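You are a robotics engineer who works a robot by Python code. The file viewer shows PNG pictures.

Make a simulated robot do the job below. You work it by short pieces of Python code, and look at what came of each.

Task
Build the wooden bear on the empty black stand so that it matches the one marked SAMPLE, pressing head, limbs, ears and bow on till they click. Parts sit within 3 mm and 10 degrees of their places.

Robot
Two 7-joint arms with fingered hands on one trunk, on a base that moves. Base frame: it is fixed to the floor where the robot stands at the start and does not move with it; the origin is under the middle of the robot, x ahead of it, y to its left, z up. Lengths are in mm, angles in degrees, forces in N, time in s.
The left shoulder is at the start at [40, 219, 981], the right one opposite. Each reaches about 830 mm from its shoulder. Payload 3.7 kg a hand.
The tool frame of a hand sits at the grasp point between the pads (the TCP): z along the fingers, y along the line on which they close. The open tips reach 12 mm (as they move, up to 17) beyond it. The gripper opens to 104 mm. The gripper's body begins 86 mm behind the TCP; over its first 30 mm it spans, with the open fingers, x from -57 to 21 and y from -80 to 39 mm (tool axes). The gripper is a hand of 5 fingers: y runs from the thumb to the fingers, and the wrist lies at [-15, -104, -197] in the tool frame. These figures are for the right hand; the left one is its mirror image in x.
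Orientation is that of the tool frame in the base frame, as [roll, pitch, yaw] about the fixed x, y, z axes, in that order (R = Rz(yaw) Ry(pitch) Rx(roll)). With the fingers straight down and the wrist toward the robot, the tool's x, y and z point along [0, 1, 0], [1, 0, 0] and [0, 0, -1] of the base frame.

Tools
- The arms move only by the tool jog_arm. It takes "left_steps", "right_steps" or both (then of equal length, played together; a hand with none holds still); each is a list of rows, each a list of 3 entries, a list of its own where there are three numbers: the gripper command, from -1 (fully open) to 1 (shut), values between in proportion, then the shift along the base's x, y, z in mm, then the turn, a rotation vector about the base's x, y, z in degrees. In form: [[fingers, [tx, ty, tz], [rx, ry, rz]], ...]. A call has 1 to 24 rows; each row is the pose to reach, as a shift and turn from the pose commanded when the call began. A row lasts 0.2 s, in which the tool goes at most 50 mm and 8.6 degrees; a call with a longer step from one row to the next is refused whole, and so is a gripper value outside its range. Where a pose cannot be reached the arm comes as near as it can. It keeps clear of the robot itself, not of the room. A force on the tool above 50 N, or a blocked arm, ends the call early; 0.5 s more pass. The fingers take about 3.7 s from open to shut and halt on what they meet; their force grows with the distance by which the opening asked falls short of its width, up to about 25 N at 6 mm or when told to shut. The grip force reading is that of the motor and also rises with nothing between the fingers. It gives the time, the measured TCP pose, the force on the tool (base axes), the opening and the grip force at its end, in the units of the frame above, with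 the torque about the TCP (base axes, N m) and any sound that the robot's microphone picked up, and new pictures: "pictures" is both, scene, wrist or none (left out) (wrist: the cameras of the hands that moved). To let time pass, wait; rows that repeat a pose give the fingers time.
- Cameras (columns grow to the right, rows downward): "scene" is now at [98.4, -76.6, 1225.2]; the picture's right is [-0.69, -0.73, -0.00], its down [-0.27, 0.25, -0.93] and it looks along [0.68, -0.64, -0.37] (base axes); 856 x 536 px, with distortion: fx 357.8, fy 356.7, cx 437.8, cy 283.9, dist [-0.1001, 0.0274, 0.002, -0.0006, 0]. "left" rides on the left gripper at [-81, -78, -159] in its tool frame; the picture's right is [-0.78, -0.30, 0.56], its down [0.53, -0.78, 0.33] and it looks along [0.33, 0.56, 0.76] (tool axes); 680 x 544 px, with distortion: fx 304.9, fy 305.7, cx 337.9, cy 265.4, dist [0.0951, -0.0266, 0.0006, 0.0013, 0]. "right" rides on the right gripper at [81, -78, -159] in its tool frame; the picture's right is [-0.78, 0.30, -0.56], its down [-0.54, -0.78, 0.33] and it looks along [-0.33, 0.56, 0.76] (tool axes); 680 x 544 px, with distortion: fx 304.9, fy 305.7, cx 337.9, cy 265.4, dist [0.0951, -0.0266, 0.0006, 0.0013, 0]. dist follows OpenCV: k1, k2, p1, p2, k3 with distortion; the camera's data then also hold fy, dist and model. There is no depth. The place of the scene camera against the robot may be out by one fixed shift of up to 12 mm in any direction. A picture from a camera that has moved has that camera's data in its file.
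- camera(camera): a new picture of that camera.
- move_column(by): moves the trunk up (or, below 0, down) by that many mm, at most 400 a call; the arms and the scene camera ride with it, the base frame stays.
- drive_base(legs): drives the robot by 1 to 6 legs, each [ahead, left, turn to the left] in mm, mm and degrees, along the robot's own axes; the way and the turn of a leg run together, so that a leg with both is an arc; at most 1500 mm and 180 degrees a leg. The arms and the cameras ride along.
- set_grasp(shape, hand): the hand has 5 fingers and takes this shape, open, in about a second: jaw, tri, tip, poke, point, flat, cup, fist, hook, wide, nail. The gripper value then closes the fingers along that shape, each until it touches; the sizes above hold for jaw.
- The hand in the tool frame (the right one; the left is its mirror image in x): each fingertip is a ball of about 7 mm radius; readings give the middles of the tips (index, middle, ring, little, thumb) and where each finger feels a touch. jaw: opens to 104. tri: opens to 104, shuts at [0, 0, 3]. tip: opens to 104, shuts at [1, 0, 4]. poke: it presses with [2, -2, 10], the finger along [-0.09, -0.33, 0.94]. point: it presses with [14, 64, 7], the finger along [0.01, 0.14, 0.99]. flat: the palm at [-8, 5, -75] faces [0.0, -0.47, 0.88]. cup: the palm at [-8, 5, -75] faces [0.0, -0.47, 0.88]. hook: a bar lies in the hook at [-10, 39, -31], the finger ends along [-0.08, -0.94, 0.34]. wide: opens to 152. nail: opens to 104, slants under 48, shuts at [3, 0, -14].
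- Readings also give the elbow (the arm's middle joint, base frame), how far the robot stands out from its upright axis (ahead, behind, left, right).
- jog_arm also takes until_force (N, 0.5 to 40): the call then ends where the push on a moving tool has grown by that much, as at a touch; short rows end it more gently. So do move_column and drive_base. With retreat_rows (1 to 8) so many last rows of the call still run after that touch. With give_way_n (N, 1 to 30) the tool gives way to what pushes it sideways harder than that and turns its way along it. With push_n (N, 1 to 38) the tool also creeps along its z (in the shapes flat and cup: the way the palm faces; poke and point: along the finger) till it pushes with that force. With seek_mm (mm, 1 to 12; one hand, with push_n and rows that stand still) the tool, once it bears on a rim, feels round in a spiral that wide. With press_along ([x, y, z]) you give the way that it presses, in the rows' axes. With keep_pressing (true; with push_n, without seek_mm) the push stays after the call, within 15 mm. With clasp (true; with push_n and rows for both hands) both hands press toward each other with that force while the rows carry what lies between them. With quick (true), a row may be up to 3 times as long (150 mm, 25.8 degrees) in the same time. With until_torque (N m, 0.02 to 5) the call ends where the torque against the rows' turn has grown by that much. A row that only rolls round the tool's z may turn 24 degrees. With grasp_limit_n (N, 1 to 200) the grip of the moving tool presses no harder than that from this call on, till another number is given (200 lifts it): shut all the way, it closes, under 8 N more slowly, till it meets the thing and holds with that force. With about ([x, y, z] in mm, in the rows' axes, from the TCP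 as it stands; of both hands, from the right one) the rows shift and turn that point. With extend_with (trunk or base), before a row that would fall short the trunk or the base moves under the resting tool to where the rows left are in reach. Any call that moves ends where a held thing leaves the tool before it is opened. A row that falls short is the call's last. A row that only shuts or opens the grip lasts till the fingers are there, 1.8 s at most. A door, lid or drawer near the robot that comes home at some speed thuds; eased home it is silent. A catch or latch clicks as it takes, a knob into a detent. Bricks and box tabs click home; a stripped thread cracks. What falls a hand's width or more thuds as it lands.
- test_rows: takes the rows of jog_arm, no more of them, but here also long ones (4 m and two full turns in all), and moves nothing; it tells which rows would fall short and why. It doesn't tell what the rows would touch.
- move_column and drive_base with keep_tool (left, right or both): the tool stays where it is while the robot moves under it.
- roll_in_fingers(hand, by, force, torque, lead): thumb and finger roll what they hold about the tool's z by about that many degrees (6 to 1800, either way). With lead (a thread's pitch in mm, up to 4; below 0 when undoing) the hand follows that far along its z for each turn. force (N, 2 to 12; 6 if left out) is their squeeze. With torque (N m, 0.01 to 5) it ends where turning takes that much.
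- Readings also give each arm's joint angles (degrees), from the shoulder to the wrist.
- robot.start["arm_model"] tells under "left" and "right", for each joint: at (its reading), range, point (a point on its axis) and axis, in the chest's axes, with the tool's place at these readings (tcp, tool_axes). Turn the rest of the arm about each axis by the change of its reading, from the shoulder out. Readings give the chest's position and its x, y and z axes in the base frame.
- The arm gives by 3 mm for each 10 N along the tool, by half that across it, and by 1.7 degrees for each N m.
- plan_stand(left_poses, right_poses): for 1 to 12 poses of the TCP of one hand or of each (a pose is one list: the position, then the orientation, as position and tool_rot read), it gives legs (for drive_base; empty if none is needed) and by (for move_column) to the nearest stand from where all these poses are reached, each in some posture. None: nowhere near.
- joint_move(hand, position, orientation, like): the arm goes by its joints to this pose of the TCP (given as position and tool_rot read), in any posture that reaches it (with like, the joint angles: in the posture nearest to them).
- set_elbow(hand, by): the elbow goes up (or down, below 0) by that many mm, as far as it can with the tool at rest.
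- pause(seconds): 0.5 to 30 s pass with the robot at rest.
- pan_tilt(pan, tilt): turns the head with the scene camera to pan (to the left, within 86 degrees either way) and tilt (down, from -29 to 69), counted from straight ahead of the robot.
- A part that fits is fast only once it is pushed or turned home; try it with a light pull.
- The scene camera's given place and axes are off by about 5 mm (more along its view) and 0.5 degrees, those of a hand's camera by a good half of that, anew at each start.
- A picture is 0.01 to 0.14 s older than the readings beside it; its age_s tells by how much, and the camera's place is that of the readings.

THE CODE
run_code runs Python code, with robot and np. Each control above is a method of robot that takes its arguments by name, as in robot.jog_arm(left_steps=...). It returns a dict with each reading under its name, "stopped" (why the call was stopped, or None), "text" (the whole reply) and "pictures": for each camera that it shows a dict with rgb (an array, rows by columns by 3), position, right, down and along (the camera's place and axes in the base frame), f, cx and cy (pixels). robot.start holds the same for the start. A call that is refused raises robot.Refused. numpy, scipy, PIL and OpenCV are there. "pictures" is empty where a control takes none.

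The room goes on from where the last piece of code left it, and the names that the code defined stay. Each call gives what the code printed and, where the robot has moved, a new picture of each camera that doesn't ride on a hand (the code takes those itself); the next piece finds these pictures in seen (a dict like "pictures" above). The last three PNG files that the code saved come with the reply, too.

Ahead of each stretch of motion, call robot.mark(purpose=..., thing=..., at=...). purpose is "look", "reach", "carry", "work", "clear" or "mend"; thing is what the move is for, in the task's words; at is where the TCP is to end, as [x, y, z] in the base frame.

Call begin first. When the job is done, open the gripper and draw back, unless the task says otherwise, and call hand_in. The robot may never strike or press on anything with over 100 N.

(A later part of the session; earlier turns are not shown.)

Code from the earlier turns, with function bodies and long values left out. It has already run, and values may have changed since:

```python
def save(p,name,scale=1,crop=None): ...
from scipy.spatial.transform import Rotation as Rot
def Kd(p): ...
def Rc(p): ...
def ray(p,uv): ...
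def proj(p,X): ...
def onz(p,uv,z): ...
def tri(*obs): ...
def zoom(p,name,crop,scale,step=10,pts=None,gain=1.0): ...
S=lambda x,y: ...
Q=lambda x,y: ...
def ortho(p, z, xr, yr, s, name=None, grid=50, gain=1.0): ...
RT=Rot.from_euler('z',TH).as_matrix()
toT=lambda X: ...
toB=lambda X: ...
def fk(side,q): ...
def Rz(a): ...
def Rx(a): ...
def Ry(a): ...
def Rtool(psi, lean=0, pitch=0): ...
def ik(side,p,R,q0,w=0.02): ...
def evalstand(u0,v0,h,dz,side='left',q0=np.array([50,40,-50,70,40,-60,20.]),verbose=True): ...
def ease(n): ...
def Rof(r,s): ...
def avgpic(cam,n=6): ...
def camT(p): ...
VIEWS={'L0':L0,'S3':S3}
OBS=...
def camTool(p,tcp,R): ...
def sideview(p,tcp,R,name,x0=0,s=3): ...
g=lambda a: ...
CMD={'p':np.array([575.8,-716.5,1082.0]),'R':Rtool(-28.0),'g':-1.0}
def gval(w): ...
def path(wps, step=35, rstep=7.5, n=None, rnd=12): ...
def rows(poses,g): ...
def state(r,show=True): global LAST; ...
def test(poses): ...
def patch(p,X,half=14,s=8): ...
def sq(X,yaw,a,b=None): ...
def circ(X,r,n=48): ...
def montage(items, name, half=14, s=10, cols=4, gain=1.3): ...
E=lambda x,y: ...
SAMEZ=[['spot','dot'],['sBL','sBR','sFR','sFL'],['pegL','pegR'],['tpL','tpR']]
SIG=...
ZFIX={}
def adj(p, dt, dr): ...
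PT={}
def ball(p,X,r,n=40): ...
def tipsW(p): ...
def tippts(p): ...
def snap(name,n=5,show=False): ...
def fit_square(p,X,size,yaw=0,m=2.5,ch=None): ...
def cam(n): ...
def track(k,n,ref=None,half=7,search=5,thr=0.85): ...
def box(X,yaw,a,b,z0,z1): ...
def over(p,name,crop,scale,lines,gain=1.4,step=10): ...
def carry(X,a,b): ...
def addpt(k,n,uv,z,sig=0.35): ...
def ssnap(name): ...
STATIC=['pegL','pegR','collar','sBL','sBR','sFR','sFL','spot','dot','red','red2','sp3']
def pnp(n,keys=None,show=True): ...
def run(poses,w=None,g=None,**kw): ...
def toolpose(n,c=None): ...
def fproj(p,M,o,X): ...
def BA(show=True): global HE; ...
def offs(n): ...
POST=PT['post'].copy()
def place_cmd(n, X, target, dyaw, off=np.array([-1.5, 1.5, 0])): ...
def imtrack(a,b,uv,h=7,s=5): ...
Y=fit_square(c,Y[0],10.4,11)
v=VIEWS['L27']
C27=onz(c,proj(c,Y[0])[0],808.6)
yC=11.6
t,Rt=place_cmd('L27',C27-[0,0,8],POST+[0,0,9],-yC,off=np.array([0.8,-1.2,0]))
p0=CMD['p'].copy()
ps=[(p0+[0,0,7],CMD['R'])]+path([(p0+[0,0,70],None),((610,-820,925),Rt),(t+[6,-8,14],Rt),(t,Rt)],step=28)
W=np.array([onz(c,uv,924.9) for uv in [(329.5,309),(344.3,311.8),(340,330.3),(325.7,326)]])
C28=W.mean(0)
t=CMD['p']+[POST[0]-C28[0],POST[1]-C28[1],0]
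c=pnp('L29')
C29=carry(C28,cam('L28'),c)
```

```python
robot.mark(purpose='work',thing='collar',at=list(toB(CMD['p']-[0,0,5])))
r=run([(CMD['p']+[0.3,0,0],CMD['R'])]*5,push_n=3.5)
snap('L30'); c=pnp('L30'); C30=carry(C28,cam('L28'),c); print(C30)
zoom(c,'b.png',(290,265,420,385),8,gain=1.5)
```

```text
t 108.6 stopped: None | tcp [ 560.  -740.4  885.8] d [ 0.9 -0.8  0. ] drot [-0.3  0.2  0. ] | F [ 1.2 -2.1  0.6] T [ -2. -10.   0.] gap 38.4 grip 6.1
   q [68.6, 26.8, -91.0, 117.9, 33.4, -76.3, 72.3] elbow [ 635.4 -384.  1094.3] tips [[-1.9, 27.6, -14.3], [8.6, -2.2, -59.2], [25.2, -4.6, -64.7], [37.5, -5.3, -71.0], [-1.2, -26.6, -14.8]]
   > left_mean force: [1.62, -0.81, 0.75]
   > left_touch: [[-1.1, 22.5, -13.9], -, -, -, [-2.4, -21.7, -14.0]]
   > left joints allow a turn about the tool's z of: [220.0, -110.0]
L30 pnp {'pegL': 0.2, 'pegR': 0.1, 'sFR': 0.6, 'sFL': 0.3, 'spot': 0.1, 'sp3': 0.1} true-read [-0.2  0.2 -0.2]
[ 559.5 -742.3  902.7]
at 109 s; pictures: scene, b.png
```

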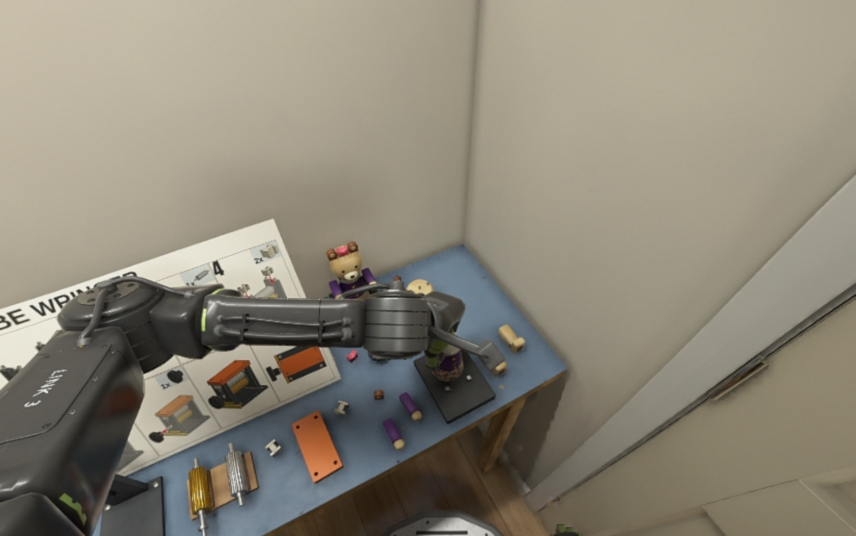

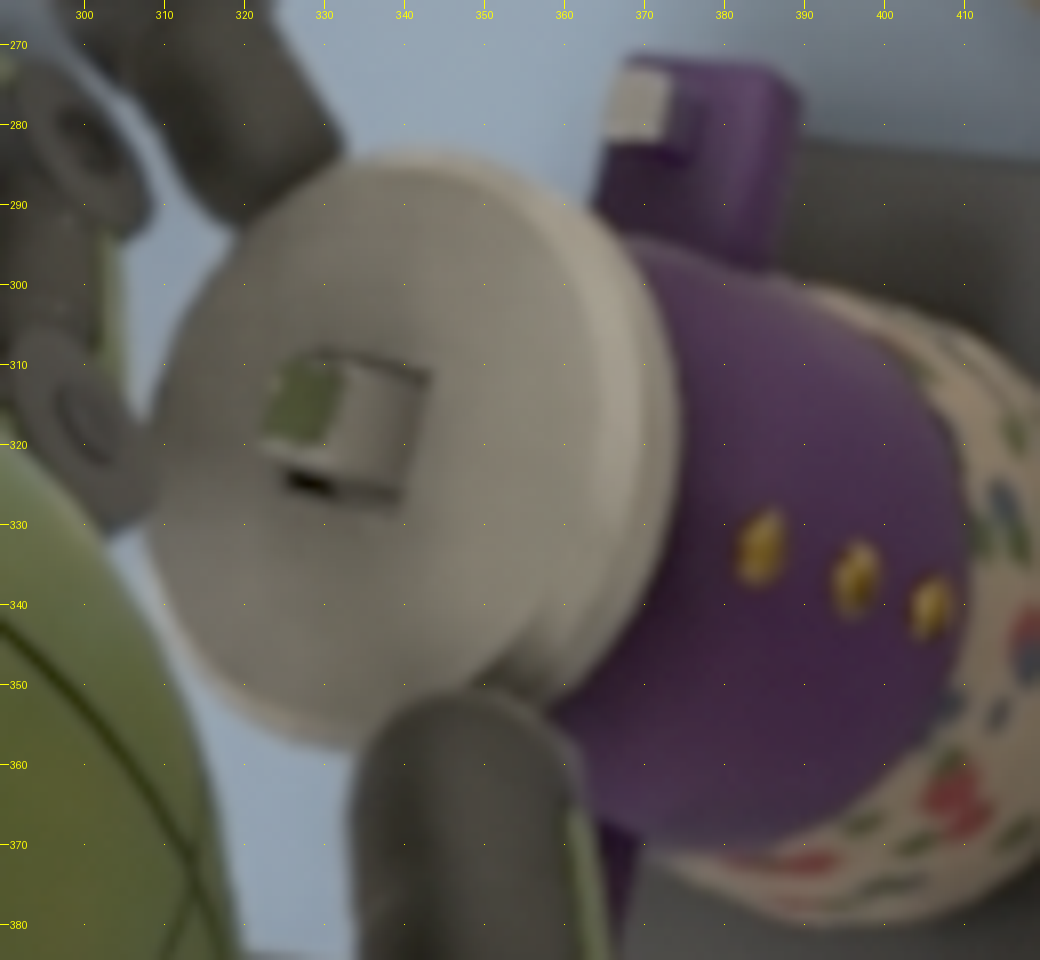

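```python
t=CMD['p']+[0.3,-0.2,0]
r=run([(t-[0,0,d],CMD['R']) for d in (1.5,3,4.5,6,7.5)],until_force=3.5)
snap('L31'); c=pnp('L31'); C31=carry(C28,cam('L28'),c); print(C31)
zoom(c,'b.png',(290,265,420,385),8,gain=1.5)
```

```text
t 110.0 stopped: None | tcp [ 559.  -740.5  880.4] d [-0.4 -0.7  2.1] drot [-0.3  0.1  0. ] | F [ 1.7 -0.1  2.7] T [-17.  14.  40.] gap 38.3 grip 6.3
   q [67.8, 26.6, -91.4, 117.3, 32.3, -75.8, 72.4] elbow [ 634.5 -385.7 1090.2] tips [[-1.8, 26.4, -13.3], [8.6, -2.2, -59.2], [25.2, -4.6, -64.7], [37.5, -5.3, -71.0], [-1.2, -26.6, -14.8]]
   > left_touch: [[-1.5, 22.2, -13.5], -, -, -, [-2.3, -20.7, -14.6]]
   > left joints allow a turn about the tool's z of: [220.0, -110.0]
L31 pnp {'pegL': 0.2, 'pegR': 0.1, 'sFR': 0.4, 'sFL': 0.4, 'spot': 0.1, 'sp3': 0.4} true-read [ 0.7 -1.   0.6]
[ 559.4 -742.5  895.6]
at 110 s; pictures: scene, b.png
```

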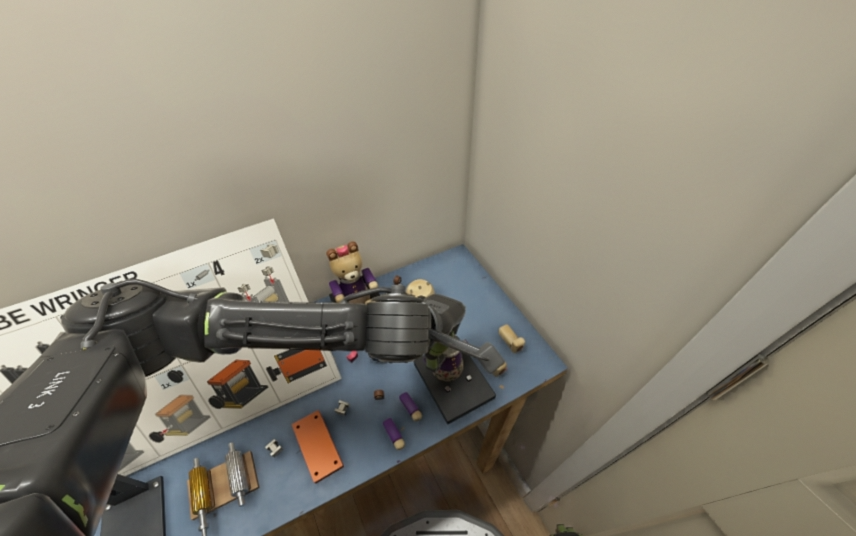

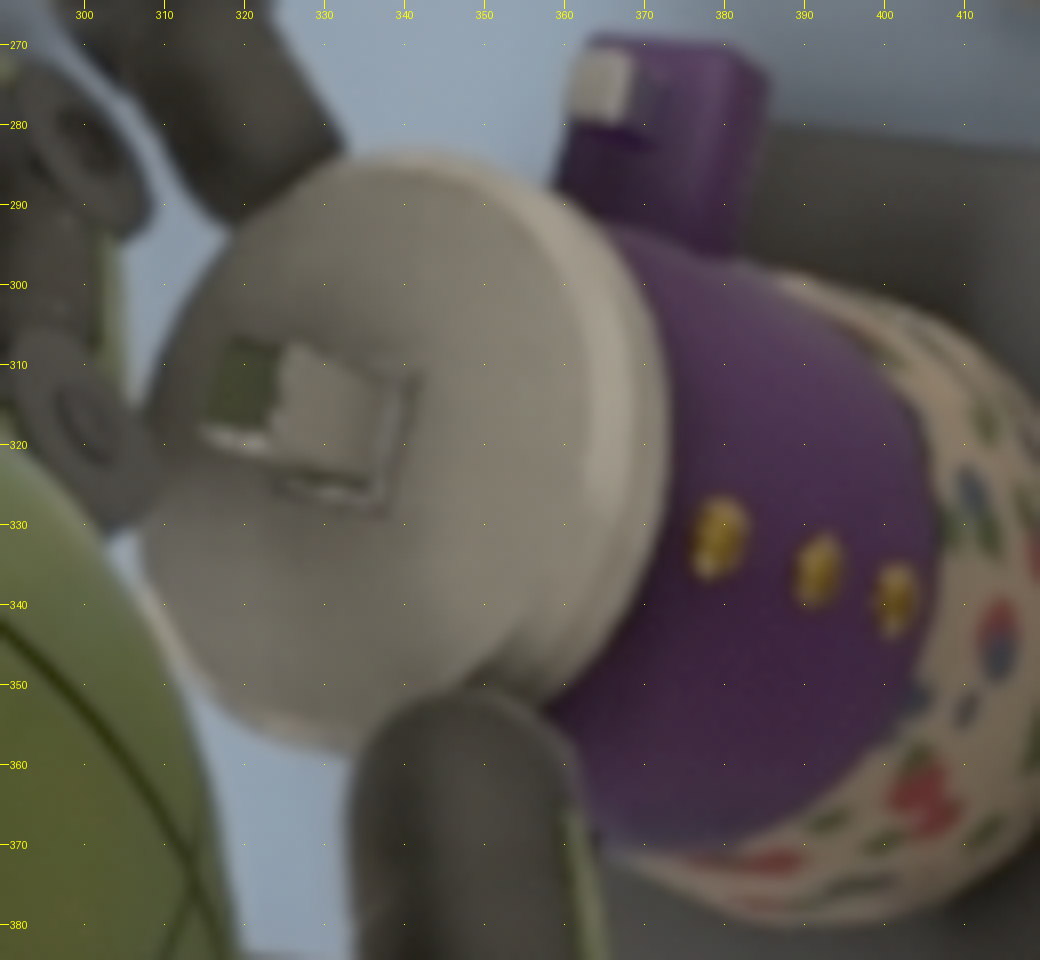

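```python
robot.mark(purpose='clear',thing='collar',at=list(toB([559,-741,950])))
r=run([(CMD['p']+[0,0,1.5],CMD['R']),(CMD['p']+[0,0,2],CMD['R'])],w=54)
def chest(r): return toT(r['chest position']),RT.T@np.array(r['chest axes']).T
def simulate(poses,show=3):
    c,Rh=chest(LAST); q=np.array(LAST['left_joint angles'])
    for i,(p,R) in enumerate(poses):
        q,e=ik('left',Rh.T@(np.array(p)-c),Rh.T@R,q,0.05)
        if i%show==0 or i==len(poses)-1 or e>2:
            pts=fk('left',q)[2]@Rh.T+c; print(i,np.round(p),round(float(np.degrees(np.arctan2(R[1,1],R[0,1])))),'e',round(e,1),q.round(0),'elb',pts[3].round(0))
def long(wps): return [(np.array(p,float),R) for p,R in wps]
for psi in (45,55):
    wps=[((559,-741,950),CMD['R']),((680,-765,950),Rtool(psi)),((720,-770,890),Rtool(psi)),((720,-770,830),Rtool(psi)),((715,-770,900),Rtool(psi)),((640,-755,960),Rtool(psi-90)),((559,-743,955),Rtool(psi-183)),((559,-743,928),Rtool(psi-183))]
    print(psi); test(long(wps))
    if psi==45: simulate(path(wps))
```

```text
t 110.8 stopped: None | tcp [ 560.9 -740.7  880.4] d [ 1.5 -1.   0.1] drot [-0.3  0.2  0. ] | F [-0.  -0.6  0.9] T [-10.  44.   0.] gap 52.1 grip 0.1
   q [67.8, 26.8, -91.3, 117.5, 32.5, -75.9, 72.3] elbow [ 634.5 -385.7 1090.2] tips [[-1.2, 33.8, -10.2], [8.6, -2.6, -55.5], [25.2, -5.4, -64.4], [37.2, -6.3, -69.3], [-0.3, -34.2, -11.6]]
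   > left joints allow a turn about the tool's z of: [220.0, -110.0]
45
every row is in reach
0 [ 559. -740.  898.] -52 e 0.0 [ 70.  26. -90. 119.  35. -78.  72.] elb [ 638. -387. 1098.]
3 [ 573. -744.  950.] -40 e 0.0 [ 75.  23. -85. 119.  41. -90.  80.] elb [ 643. -408. 1123.]
6 [ 601. -749.  950.] -18 e 0.0 [  74.   17.  -84.  111.   39. -103.   95.] elb [ 636. -441. 1117.]
9 [ 629. -755.  950.] 4 e 0.0 [  75.   11.  -83.   99.   41. -112.  110.] elb [ 626. -474. 1120.]
12 [ 657. -760.  950.] 27 e 0.0 [  83.    5.  -91.   83.   55. -112.  128.] elb [ 620. -508. 1163.]
15 [ 691. -766.  933.] 45 e 0.0 [  85.   -1.  -96.   63.   62. -110.  135.] elb [ 603. -539. 1169.]
18 [ 720. -770.  839.] 45 e 0.0 [  76.   -7. -101.   46.   57.  -97.  130.] elb [ 579. -558. 1120.]
21 [ 710. -769.  904.] 39 e 0.0 [  83.   -1.  -99.   61.   59. -103.  129.] elb [ 603. -536. 1157.]
24 [ 692. -765.  919.] 17 e 0.0 [  86.    7. -101.   81.   56.  -97.  120.] elb [ 627. -497. 1176.]
27 [ 673. -762.  934.] -6 e 0.0 [  89.   15. -102.   95.   52.  -88.  108.] elb [ 642. -459. 1193.]
30 [ 654. -758.  949.] -28 e 0.0 [  92.   22. -103.  104.   51.  -76.   92.] elb [ 651. -421. 1208.]
33 [ 635. -754.  960.] -50 e 0.0 [  94.   28. -103.  109.   54.  -62.   71.] elb [ 655. -387. 1217.]
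36 [ 616. -751.  959.] -73 e 0.0 [  95.   31. -105.  109.   64.  -48.   45.] elb [ 656. -366. 1220.]
39 [ 596. -749.  957.] -95 e 0.0 [  94.   32. -103.  106.   85.  -42.    9.] elb [ 656. -360. 1213.]
42 [ 577. -746.  956.] -118 e 0.0 [ 88.  31. -97. 100. 103. -49. -27.] elb [ 656. -369. 1190.]
45 [ 559. -743.  945.] -138 e 0.0 [ 84.  27. -93.  94. 112. -60. -52.] elb [ 654. -392. 1169.]
46 [ 559. -743.  928.] -138 e 0.0 [ 82.  27. -93.  93. 111. -58. -53.] elb [ 652. -393. 1160.]
55
every row is in reach
at 111 s; pictures: scene
```

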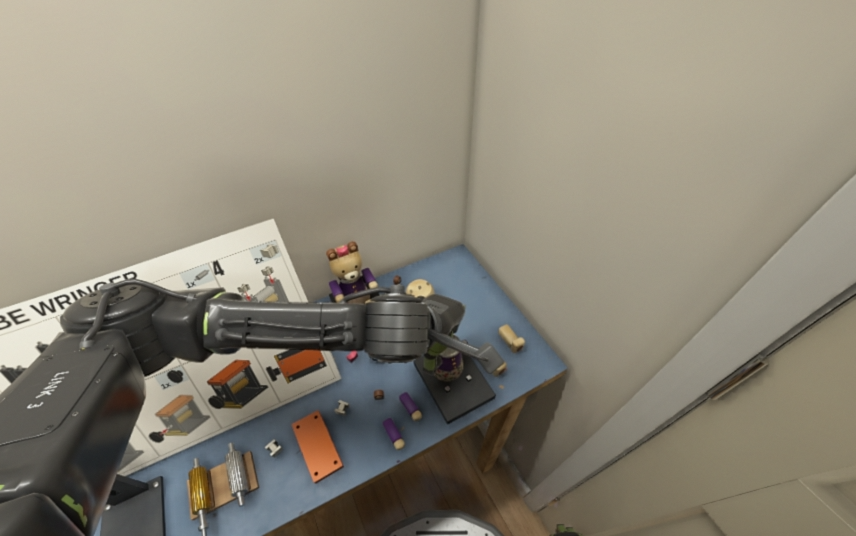

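```python
robot.mark(purpose='reach',thing='head',at=list(toB([720,-770,834])))
ps=path([((559,-740,935),CMD['R']),((690,-768,935),Rtool(38)),((720,-769,900),Rtool(52))],rstep=8)
if test(ps):
    r=run(ps); r=robot.set_grasp(shape='tri',hand='left'); CMD['g']=-1; state(r)
    snap('L32'); c=cam('L32'); save(c,'l.png',1.7)
    over(c,'a.png',(310,270,450,400),7,[sq(PT[k],3,4.5) for k in('hpL','hpC','hpR')])
```

```text
every row is in reach
t 114.5 stopped: None | tcp [ 719.2 -771.6  901.6] d [-0.8 -2.6  1.6] drot [ 0.2 -0.1  0.1] | F [-0.7 -1.2 -0.4] T [ 14.  17. -10.] gap 54.1 grip 0.1
   q [80.0, -6.2, -94.1, 47.1, 57.7, -106.9, 132.3] elbow [ 582.8 -558.8 1144.7] tips [[-0.2, 34.4, -9.2], [8.6, -4.3, -47.7], [25.1, -7.0, -54.7], [37.3, -9.6, -62.0], [-0.2, -35.8, -11.4]]
   > left joints allow a turn about the tool's z of: [200.0, -20.0]
t 115.4 stopped: None | tcp [ 719.4 -771.7  901.7] d [-0.6 -2.7  1.7] drot [ 0.1 -0.2  0. ] | F [-0.3 -0.  -0.3] T [ 12.   7. -40.] gap 96.1 grip 0.1
   q [80.1, -6.2, -94.1, 47.2, 57.6, -106.9, 132.3] elbow [ 582.8 -558.8 1144.7] tips [[-7.3, 58.7, 3.2], [9.0, 52.8, 5.1], [25.1, -7.0, -54.7], [37.3, -9.6, -62.0], [-1.4, -59.4, 1.7]]
at 115 s; pictures: scene, l.png, a.png
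```

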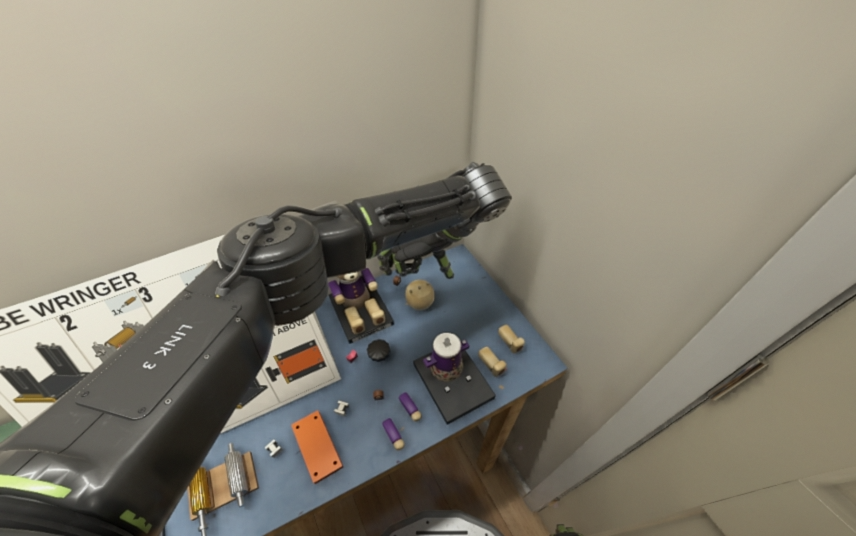

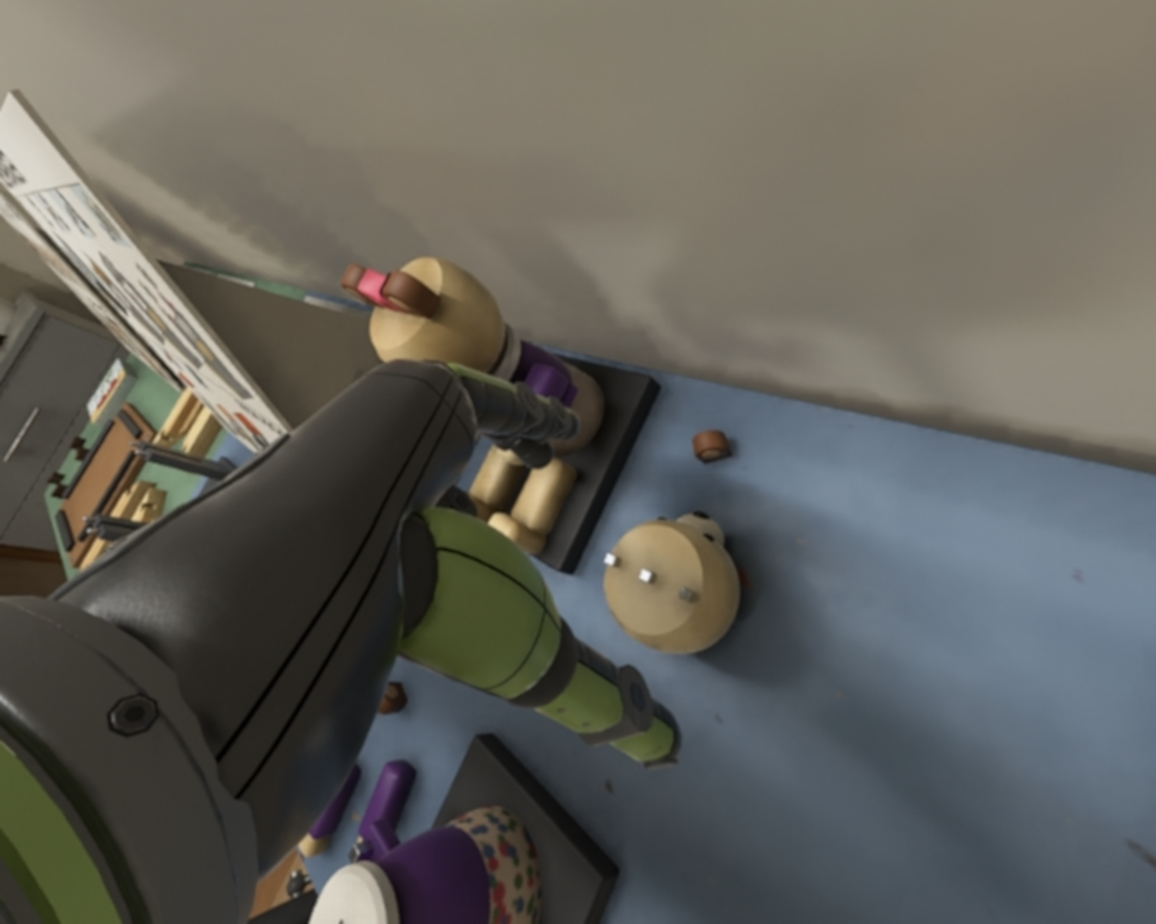

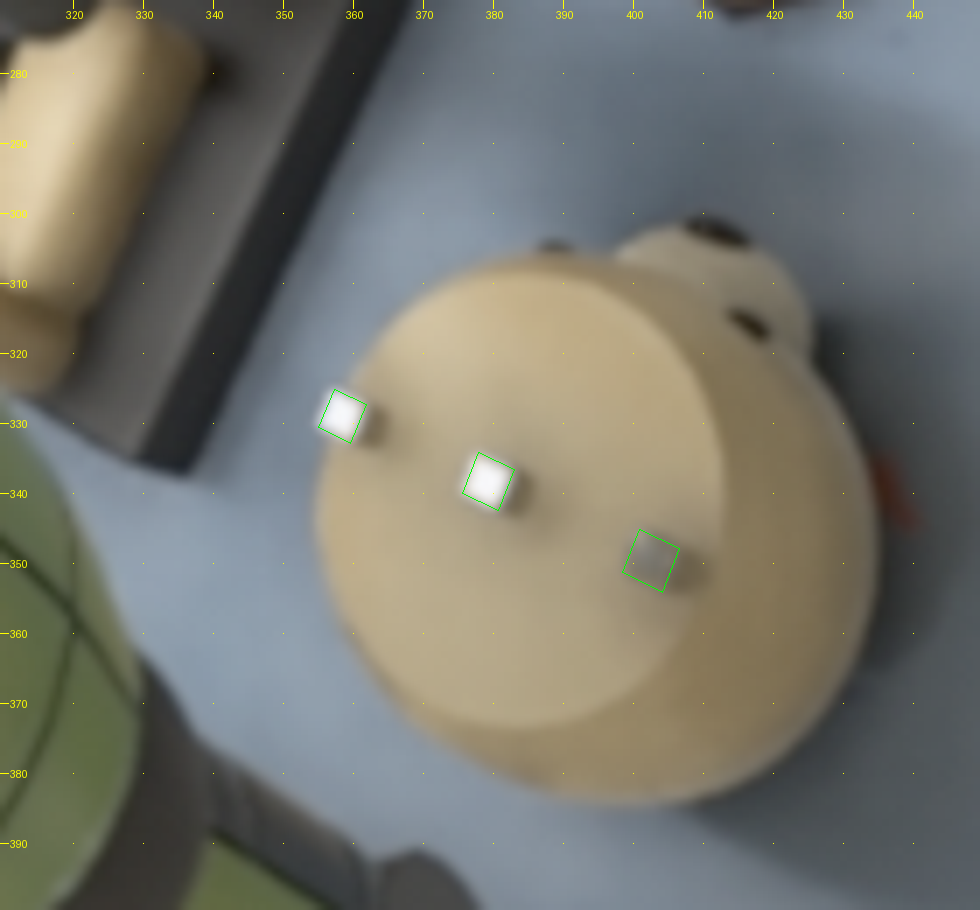

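```python
c=cam('L32')
for k in ('hpL','hpC'): OBS[k]['L32']=tuple(proj(c,fit_square(c,PT[k],4.2,3,1.5)[0])[0])
OBS['hpR']['L32']=(402.3,349.3); OBS['dot']['L32']=E(609,787); OBS['sBL']['L32']=E(477,735); OBS['sBR']['L32']=E(607,877)
print(proj(c,PT['dot']),proj(c,PT['sBL']),proj(c,PT['sBR']),[OBS[k]['L32'] for k in('dot','sBL','sBR')])
OBS['post']['L29']=(329.7,317.0); OBS['post']['L31']=(319.9,313.3)
OBS['mFR']={'L32':(328.5,335),'L2':E(386,692),'L0':(381,322.5),'S3':(392.5,320.5)}; SIG['mFR']=1.0
OBS['scr']={'L32':E(1141,852),'L10':(409.5,279),'L9':(434.5,296),'L12':E(738,243)}; SIG['scr']=1.0; SAMEZ[0].append('scr')
OBS['dot2']={'L32':E(718,719),'L9':E(731,827),'L10':E(673,892),'L12':E(654,411),'L16':E(500,747)}; SIG['dot2']=0.6; SAMEZ[0].append('dot2')
ZFIX['spot']=(800.3,0.8); ZFIX['collar']=(808.3,1.0)
BA(show=['hpL','hpC','hpR','post','spot','sBR','sBL','pegL','pegR','mFR','scr','dot2','dot','torso','tpL','tpR','hips'])
c=cam('L32'); HC=(PT['hpL']+PT['hpC']+PT['hpR'])/3
W=[fit_square(c,PT[k],4.2,3,1.5)[0] for k in('hpL','hpC')]+[onz(c,OBS['hpR']['L32'],HC[2])]
yawof=lambda a,b: float(np.degrees(np.arctan2(-(a[0]-b[0]),a[1]-b[1])))
print(HC,yawof(PT['hpL'],PT['hpR']),yawof(W[0],W[2]))
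def headlines(X): return [circ(X-[0,0,5],22.3)]+[circ(X-[0,0,5+d],rr) for d,rr in((8,26.5),(16,28.7),(24,29),(32,27.5),(40,24))]
over(c,'a.png',(330,280,460,400),5,headlines(HC)); over(cam('L9'),'b.png',(270,430,400,544),5,headlines(HC)); print(offs('L32'))
```

```text
[[359.1 461.2]] [[281.2 430.8]] [[356.9 516.2]] [(357.7352941176471, 462.44117647058823), (280.0882352941177, 431.8529411764706), (356.55882352941177, 515.3823529411765)]
HE [-3.08, -2.82, 1.46, 0.02, 0.22, -0.22] sd [0.75, 0.74, 0.89, 0.13, 0.13, 0.16] cost 120.0 344
   pegL [ 517.7 -721.5  825.5] sd [0.6 0.6 0.9] 14 {}
   pegR [ 517.8 -763.4  825.5] sd [0.6 0.6 0.8] 14 {}
   post [ 558.8 -742.4  909. ] sd [0.5 0.5 1. ] 5 {}
   hips [ 638.2 -811.5  831.2] sd [0.7 0.5 0.9] 4 {}
  torso [ 733.5 -881.8  843.5] sd [0.9 0.7 1. ] 7 {}
    tpL [ 747.3 -850.7  829. ] sd [1.1 0.8 1.3] 3 {'S3': 0.7}
    tpR [ 721.7 -912.7  829. ] sd [1.1 0.8 1.3] 6 {'S3': 0.7}
    sBL [ 597.7 -694.6  813.2] sd [0.7 0.6 0.8] 5 {'L5': 0.8}
    sBR [ 597.6 -789.5  813.2] sd [0.6 0.6 0.8] 9 {'L1': 0.7}
   spot [ 483.6 -812.7  800.3] sd [0.7 0.7 0.7] 14 {}
    hpL [ 719.2 -750.4  853.3] sd [0.8 0.8 0.8] 3 {}
    dot [ 620.3 -769.5  800.3] sd [0.6 0.6 0.7] 4 {}
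    mFR [ 698.3 -701.5  815.5] sd [1.2 1.7 1.7] 4 {'L32': 2.1, 'L2': 16.7, 'L0': 2.3, 'S3': 2.5}
    hpR [ 721.5 -789.2  853.3] sd [0.7 0.6 0.8] 6 {'L5': 0.8}
    hpC [ 720.5 -769.7  853.3] sd [0.7 0.7 0.8] 4 {}
    scr [ 717.  -925.5  800.3] sd [0.9 0.8 0.7] 4 {'L32': 1.3, 'L10': 1.0, 'L9': 1.2, 'L12': 1.1}
   dot2 [ 677.  -803.7  800.4] sd [0.6 0.6 0.7] 5 {'L32': 0.8}
[ 720.4 -769.8  853.3] 3.4126812018229438 3.668782556065179
[ 0.1 -3.3  2.5]
at 115 s; pictures: a.png, b.png
```

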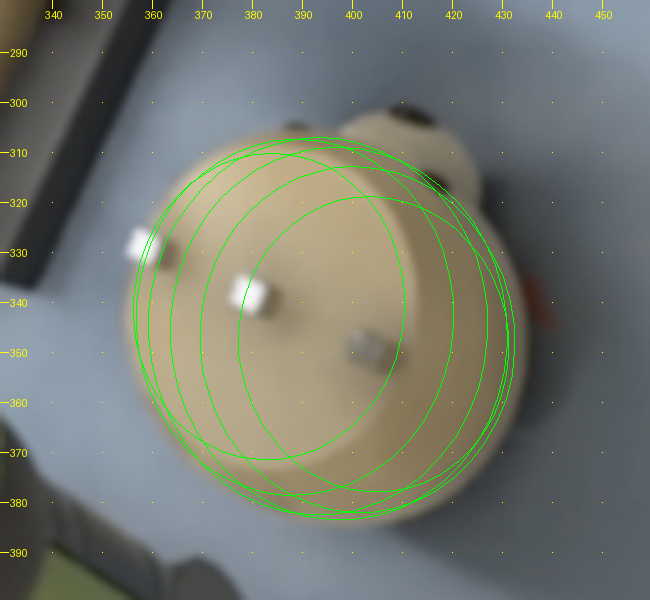

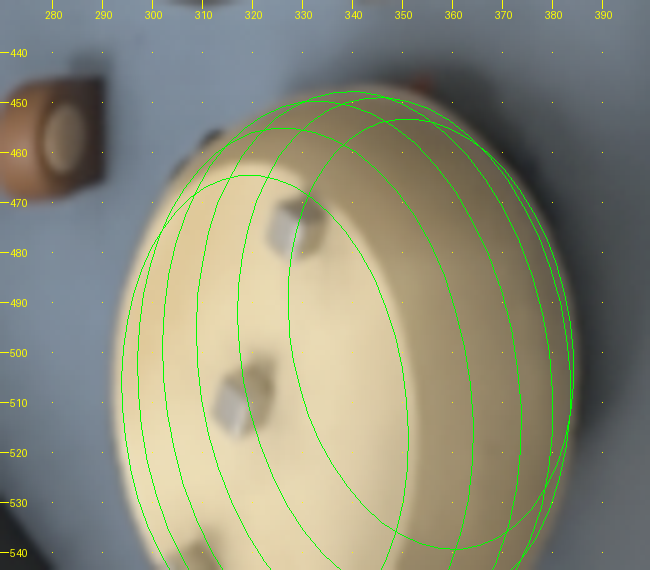

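```python
OBS.pop('mFR'); ZFIX.pop('sBR'); SAMEZ[1].remove('pbase'); STATIC+=['dot2']
t=np.array([HC[0],HC[1],832.5])+1.3*CMD['R'][:,1]-np.array([0,-2.5,1.5])
r=run(path([(t,None)],step=20),w=76)
if np.linalg.norm(r['left_wrist_force'])<2.5 and not r.get('left_touch'):
    snap('L33'); c=pnp('L33',STATIC+['hpL','hpC','hpR']); p,R=toolpose('L33'); e=(HC-p)@R; print('head in tool',e)
    zoom(c,'a.png',(270,250,440,410),5,gain=1.2)
    if np.hypot(e[0],e[1]+1.3)<4:
        t=CMD['p']+R@[e[0],e[1]+1.3,0]
        r=run([(t,CMD['R'])]*2,g=1,grasp_limit_n=22)
        if r['left_gripper_force']<15: r=run([(t,CMD['R'])],g=1)
        snap('L34'); c=pnp('L34'); zoom(c,'b.png',(270,250,440,410),5,gain=1.2); save(c,'l.png',1.5)
```

```text
t 116.8 stopped: None | tcp [ 721.6 -768.7  831.6] d [ 0.4 -2.5  0.6] drot [ 0.2 -0.2 -0. ] | F [ 0.4 -0.6  1. ] T [ 2. 10.  0.] gap 75.9 grip 0.1
   q [72.8, -9.9, -96.0, 37.3, 53.3, -99.1, 130.8] elbow [ 561.8 -569.2 1108.9] tips [[-8.9, 44.8, 3.8], [9.7, 45.4, 3.9], [25.2, -6.8, -56.4], [35.4, -9.0, -61.7], [0.1, -45.4, 3.0]]
   > left joints allow a turn about the tool's z of: [120.0, -10.0]
L33 pnp {'dot': 0.1} true-read [ 0.3 -0.5 -0.4]
head in tool [  0.9  -1.3 -22.2]
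t 119.7 stopped: None | tcp [ 721.2 -768.3  830.9] d [ 0.7 -2.7 -0.1] drot [ 0.1 -0.2  0. ] | F [0.2 0.5 0.2] T [ -7.  12. -20.] gap 45.9 grip 22.3
   q [72.8, -9.2, -95.9, 38.6, 53.3, -99.4, 131.4] elbow [ 564.2 -566.2 1109.5] tips [[-9.0, 29.3, 3.6], [8.9, 28.1, 4.0], [24.1, -4.8, -64.6], [36.9, -5.0, -70.4], [0.0, -36.6, 2.6]]
   > left_touch: [[-8.0, 25.6, 3.6], [7.8, 23.0, 2.7], -, -, [0.4, -31.8, 3.2]]
   > left joints allow a turn about the tool's z of: [120.0, -10.0]
L34 pnp {'sBL': 1.0, 'dot': 0.3} true-read [-0.  -0.4 -0.4]
at 120 s; pictures: scene, a.png, b.png, l.png
```

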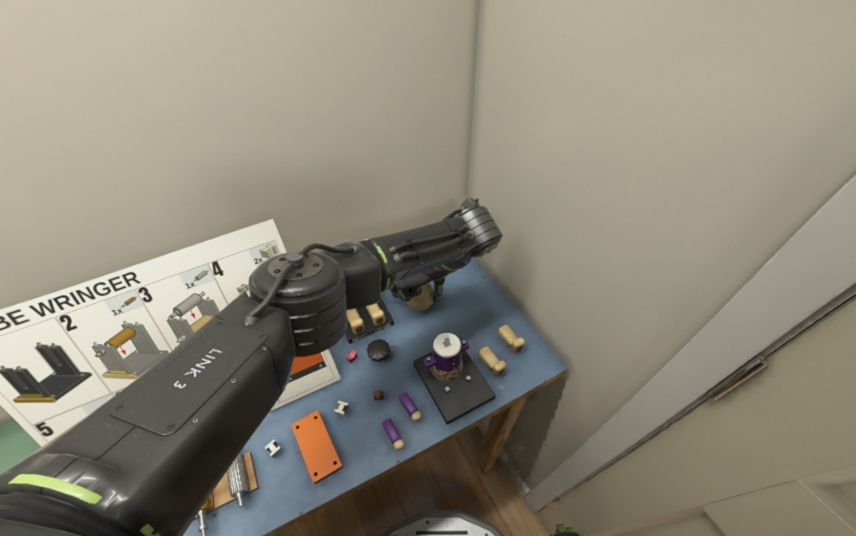

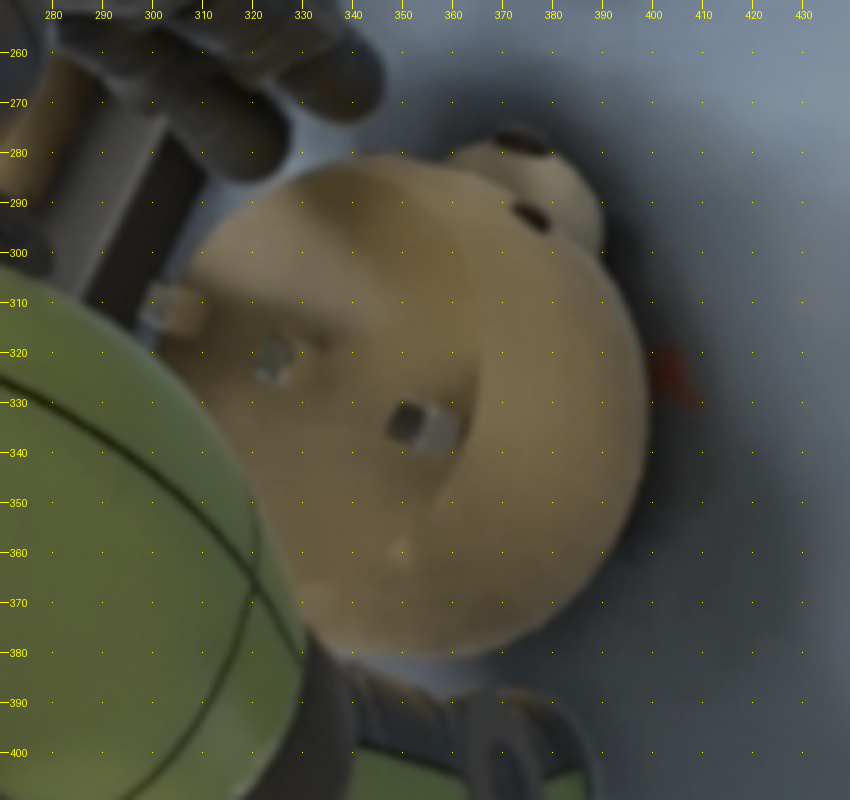

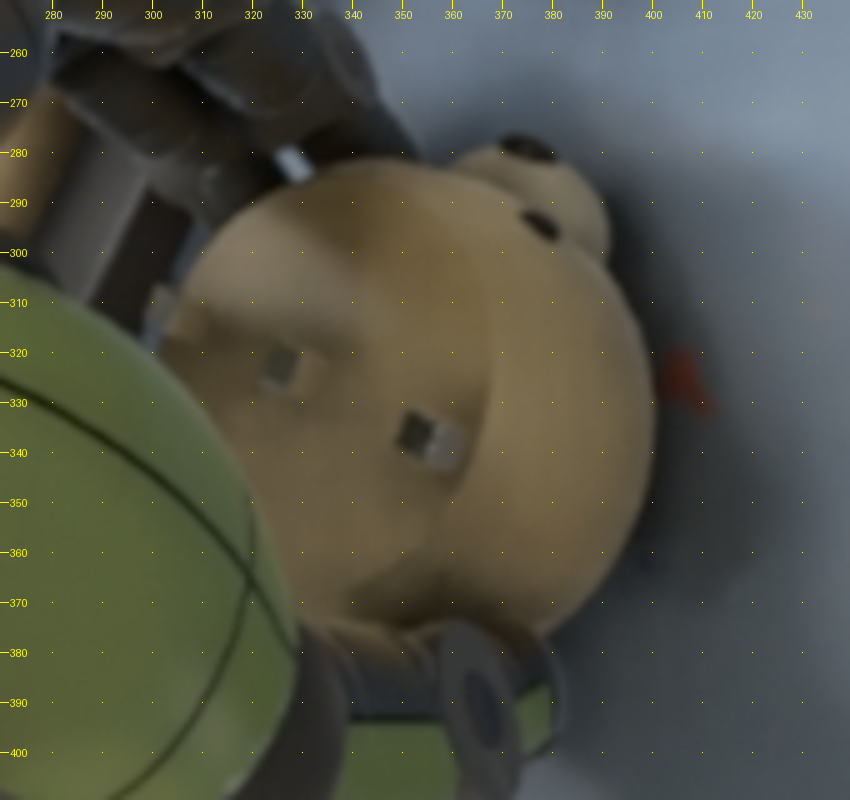

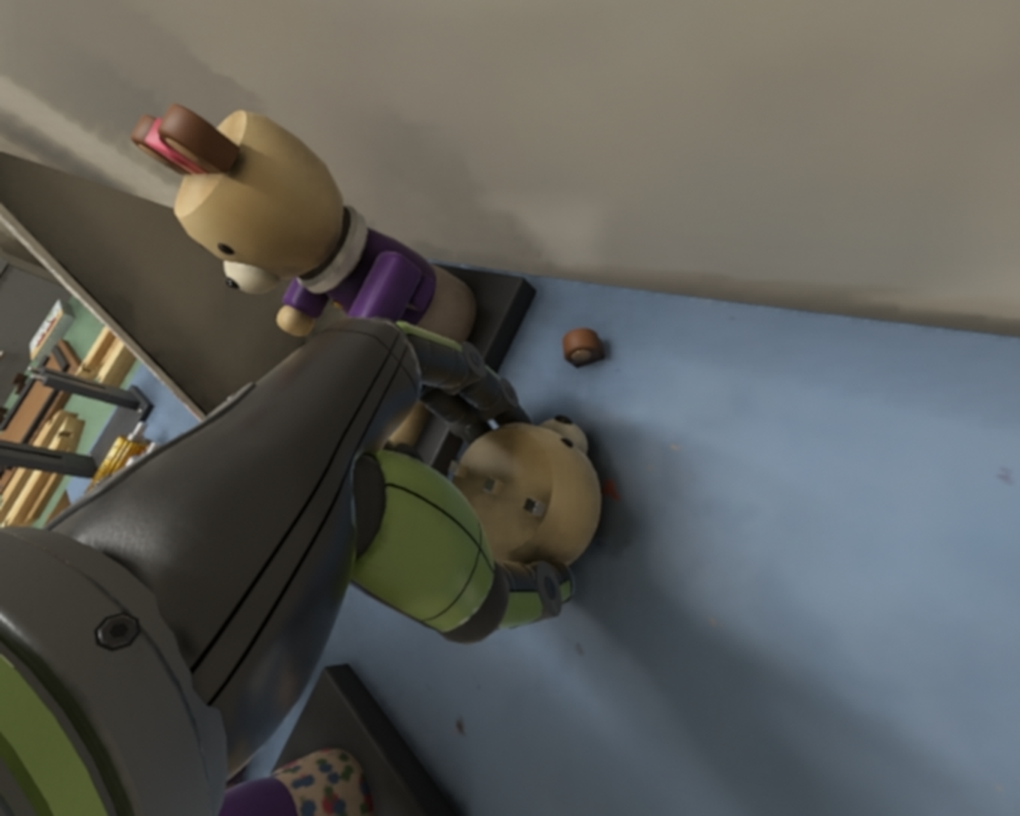

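```python
for n,uvs in {'L33':[(300.6,310),(324.2,321.3),(350.8,334.3)],'L34':[(301.5,310.7),(325.6,322.6),(352.7,336)]}.items():
    W=np.array([onz(cam(n),uv,HC[2]) for uv in uvs]); print(n,W,yawof(W[0],W[2]),yawof(W[1],W[2]))
HW=W.copy(); H34=W.mean(0); yH=yawof(W[0],W[2])
t,Rt=place_cmd('L34',H34-[0,0,53],POST+[0,0,8],-180-yH,off=np.array([0.,0,0])); print(t)
p0=CMD['p'].copy(); R_0=CMD['R'].copy(); sm=lambda x:(lambda y:y*y*(3-2*y))(np.clip(x,0,1))
ps=[]
for i,s in enumerate(ease(24),1):
    p=p0+(t-p0)*sm((i-2)/21.); p[2]=p0[2]+(962-p0[2])*sm(i/7.)-(962-t[2])*sm((i-18)/6.)
    ps.append((p,Rz((-180-yH)*s)@R_0))
robot.mark(purpose='carry',thing='head',at=list(toB(t-[0,0,18])))
if test(ps):
    r=run(ps); snap('L35'); c=pnp('L35'); save(c,'l.png',1.6)
    W=carry(HW,cam('L34'),c); print(W,yawof(W[0],W[2]),'bottom',carry(H34-[0,0,53],cam('L34'),c))
    over(c,'a.png',(280,250,480,410),5,[sq(w,0,4.5) for w in W])
```

```text
L33 [[ 718.3 -749.2  853.3]
 [ 719.6 -769.2  853.3]
 [ 720.9 -788.7  853.3]] 3.7619260045595837 3.651250325899242
L34 [[ 718.6 -748.4  853.3]
 [ 719.8 -768.8  853.3]
 [ 721.1 -788.5  853.3]] 3.4523131357655883 3.511501192602085
[ 557.9 -742.3  946.8]
left hand would fall short: row 24 (row 24: the arm would meet the robot's body; short by 1.0 mm and 148.0 degrees; another posture of the arm reaches the last pose; with extend_with the robot looks for a place from which the rows are in reach)
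at 120 s; pictures: scene
```

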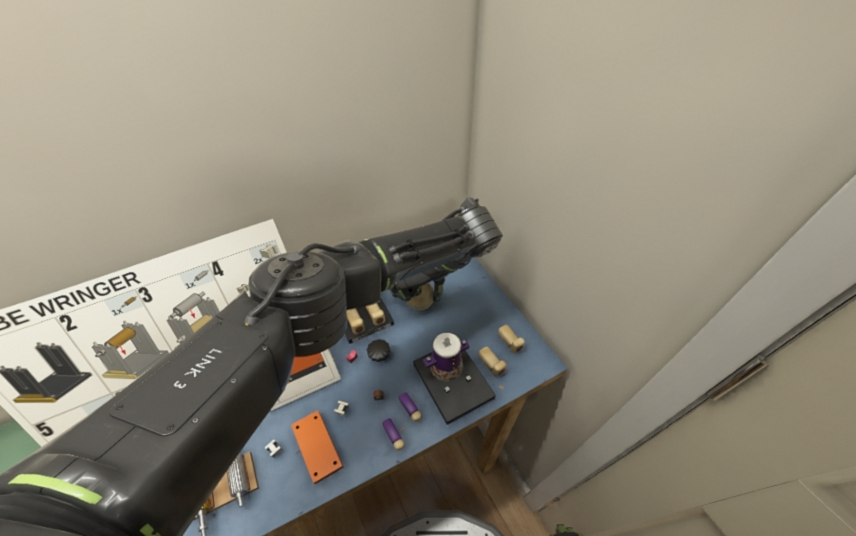

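```python
def rows(poses,g):
    gs=g if isinstance(g,(list,np.ndarray)) else [g]*len(poses); out=[]; prev=np.zeros(3)
    for (p,R),gg in zip(poses,gs):
        rv=toB(Rot.from_matrix(R@CMD['R'].T).as_rotvec(degrees=True)); a=np.linalg.norm(rv)
        if a>90 and np.linalg.norm(rv*(a-360)/a-prev)<np.linalg.norm(rv-prev): rv=rv*(a-360)/a
        prev=rv; out.append([float(gg),[float(x) for x in toB(p-CMD['p'])],[float(x) for x in rv]])
    return out
if test(ps):
    r=run(ps); snap('L35'); c=pnp('L35'); save(c,'l.png',1.6)
    W=carry(HW,cam('L34'),c); print(W,yawof(W[0],W[2]),'bottom',carry(H34-[0,0,53],cam('L34'),c))
    over(c,'a.png',(280,250,480,410),5,[sq(w,0,4.5) for w in W])
```

```text
every row is in reach
t 124.9 stopped: None | tcp [ 559.4 -742.8  947.9] d [ 1.5 -0.5  1.1] drot [-0.3  0.3  0.2] | F [ 0.7  0.  -1.4] T [14. 17. 30.] gap 45.5 grip 22.3
   q [84.9, 28.9, -93.5, 96.9, 110.2, -55.3, -44.2] elbow [ 652.7 -383.8 1172.7] tips [[-9.0, 29.3, 3.6], [8.9, 28.1, 4.0], [24.8, -3.5, -66.1], [36.9, -5.0, -70.4], [0.0, -36.6, 2.6]]
   > left_touch: [[-8.2, 24.9, 4.0], [7.0, 23.4, 4.0], -, -, [-0.1, -31.8, 3.4]]
   > left joints allow a turn about the tool's z of: [140.0, -190.0]
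L35 pnp {'pegL': 0.1, 'pegR': 0.1, 'sFR': 1.1, 'sFL': 1.5, 'spot': 0.4} true-read [ 0.5  0.3 -0.3]
[[ 560.2 -760.9  971.3]
 [ 560.3 -740.5  971.2]
 [ 560.3 -720.7  971.1]] 179.94541334431352 bottom [ 560.1 -740.9  918.2]
at 125 s; pictures: scene, l.png, a.png
```

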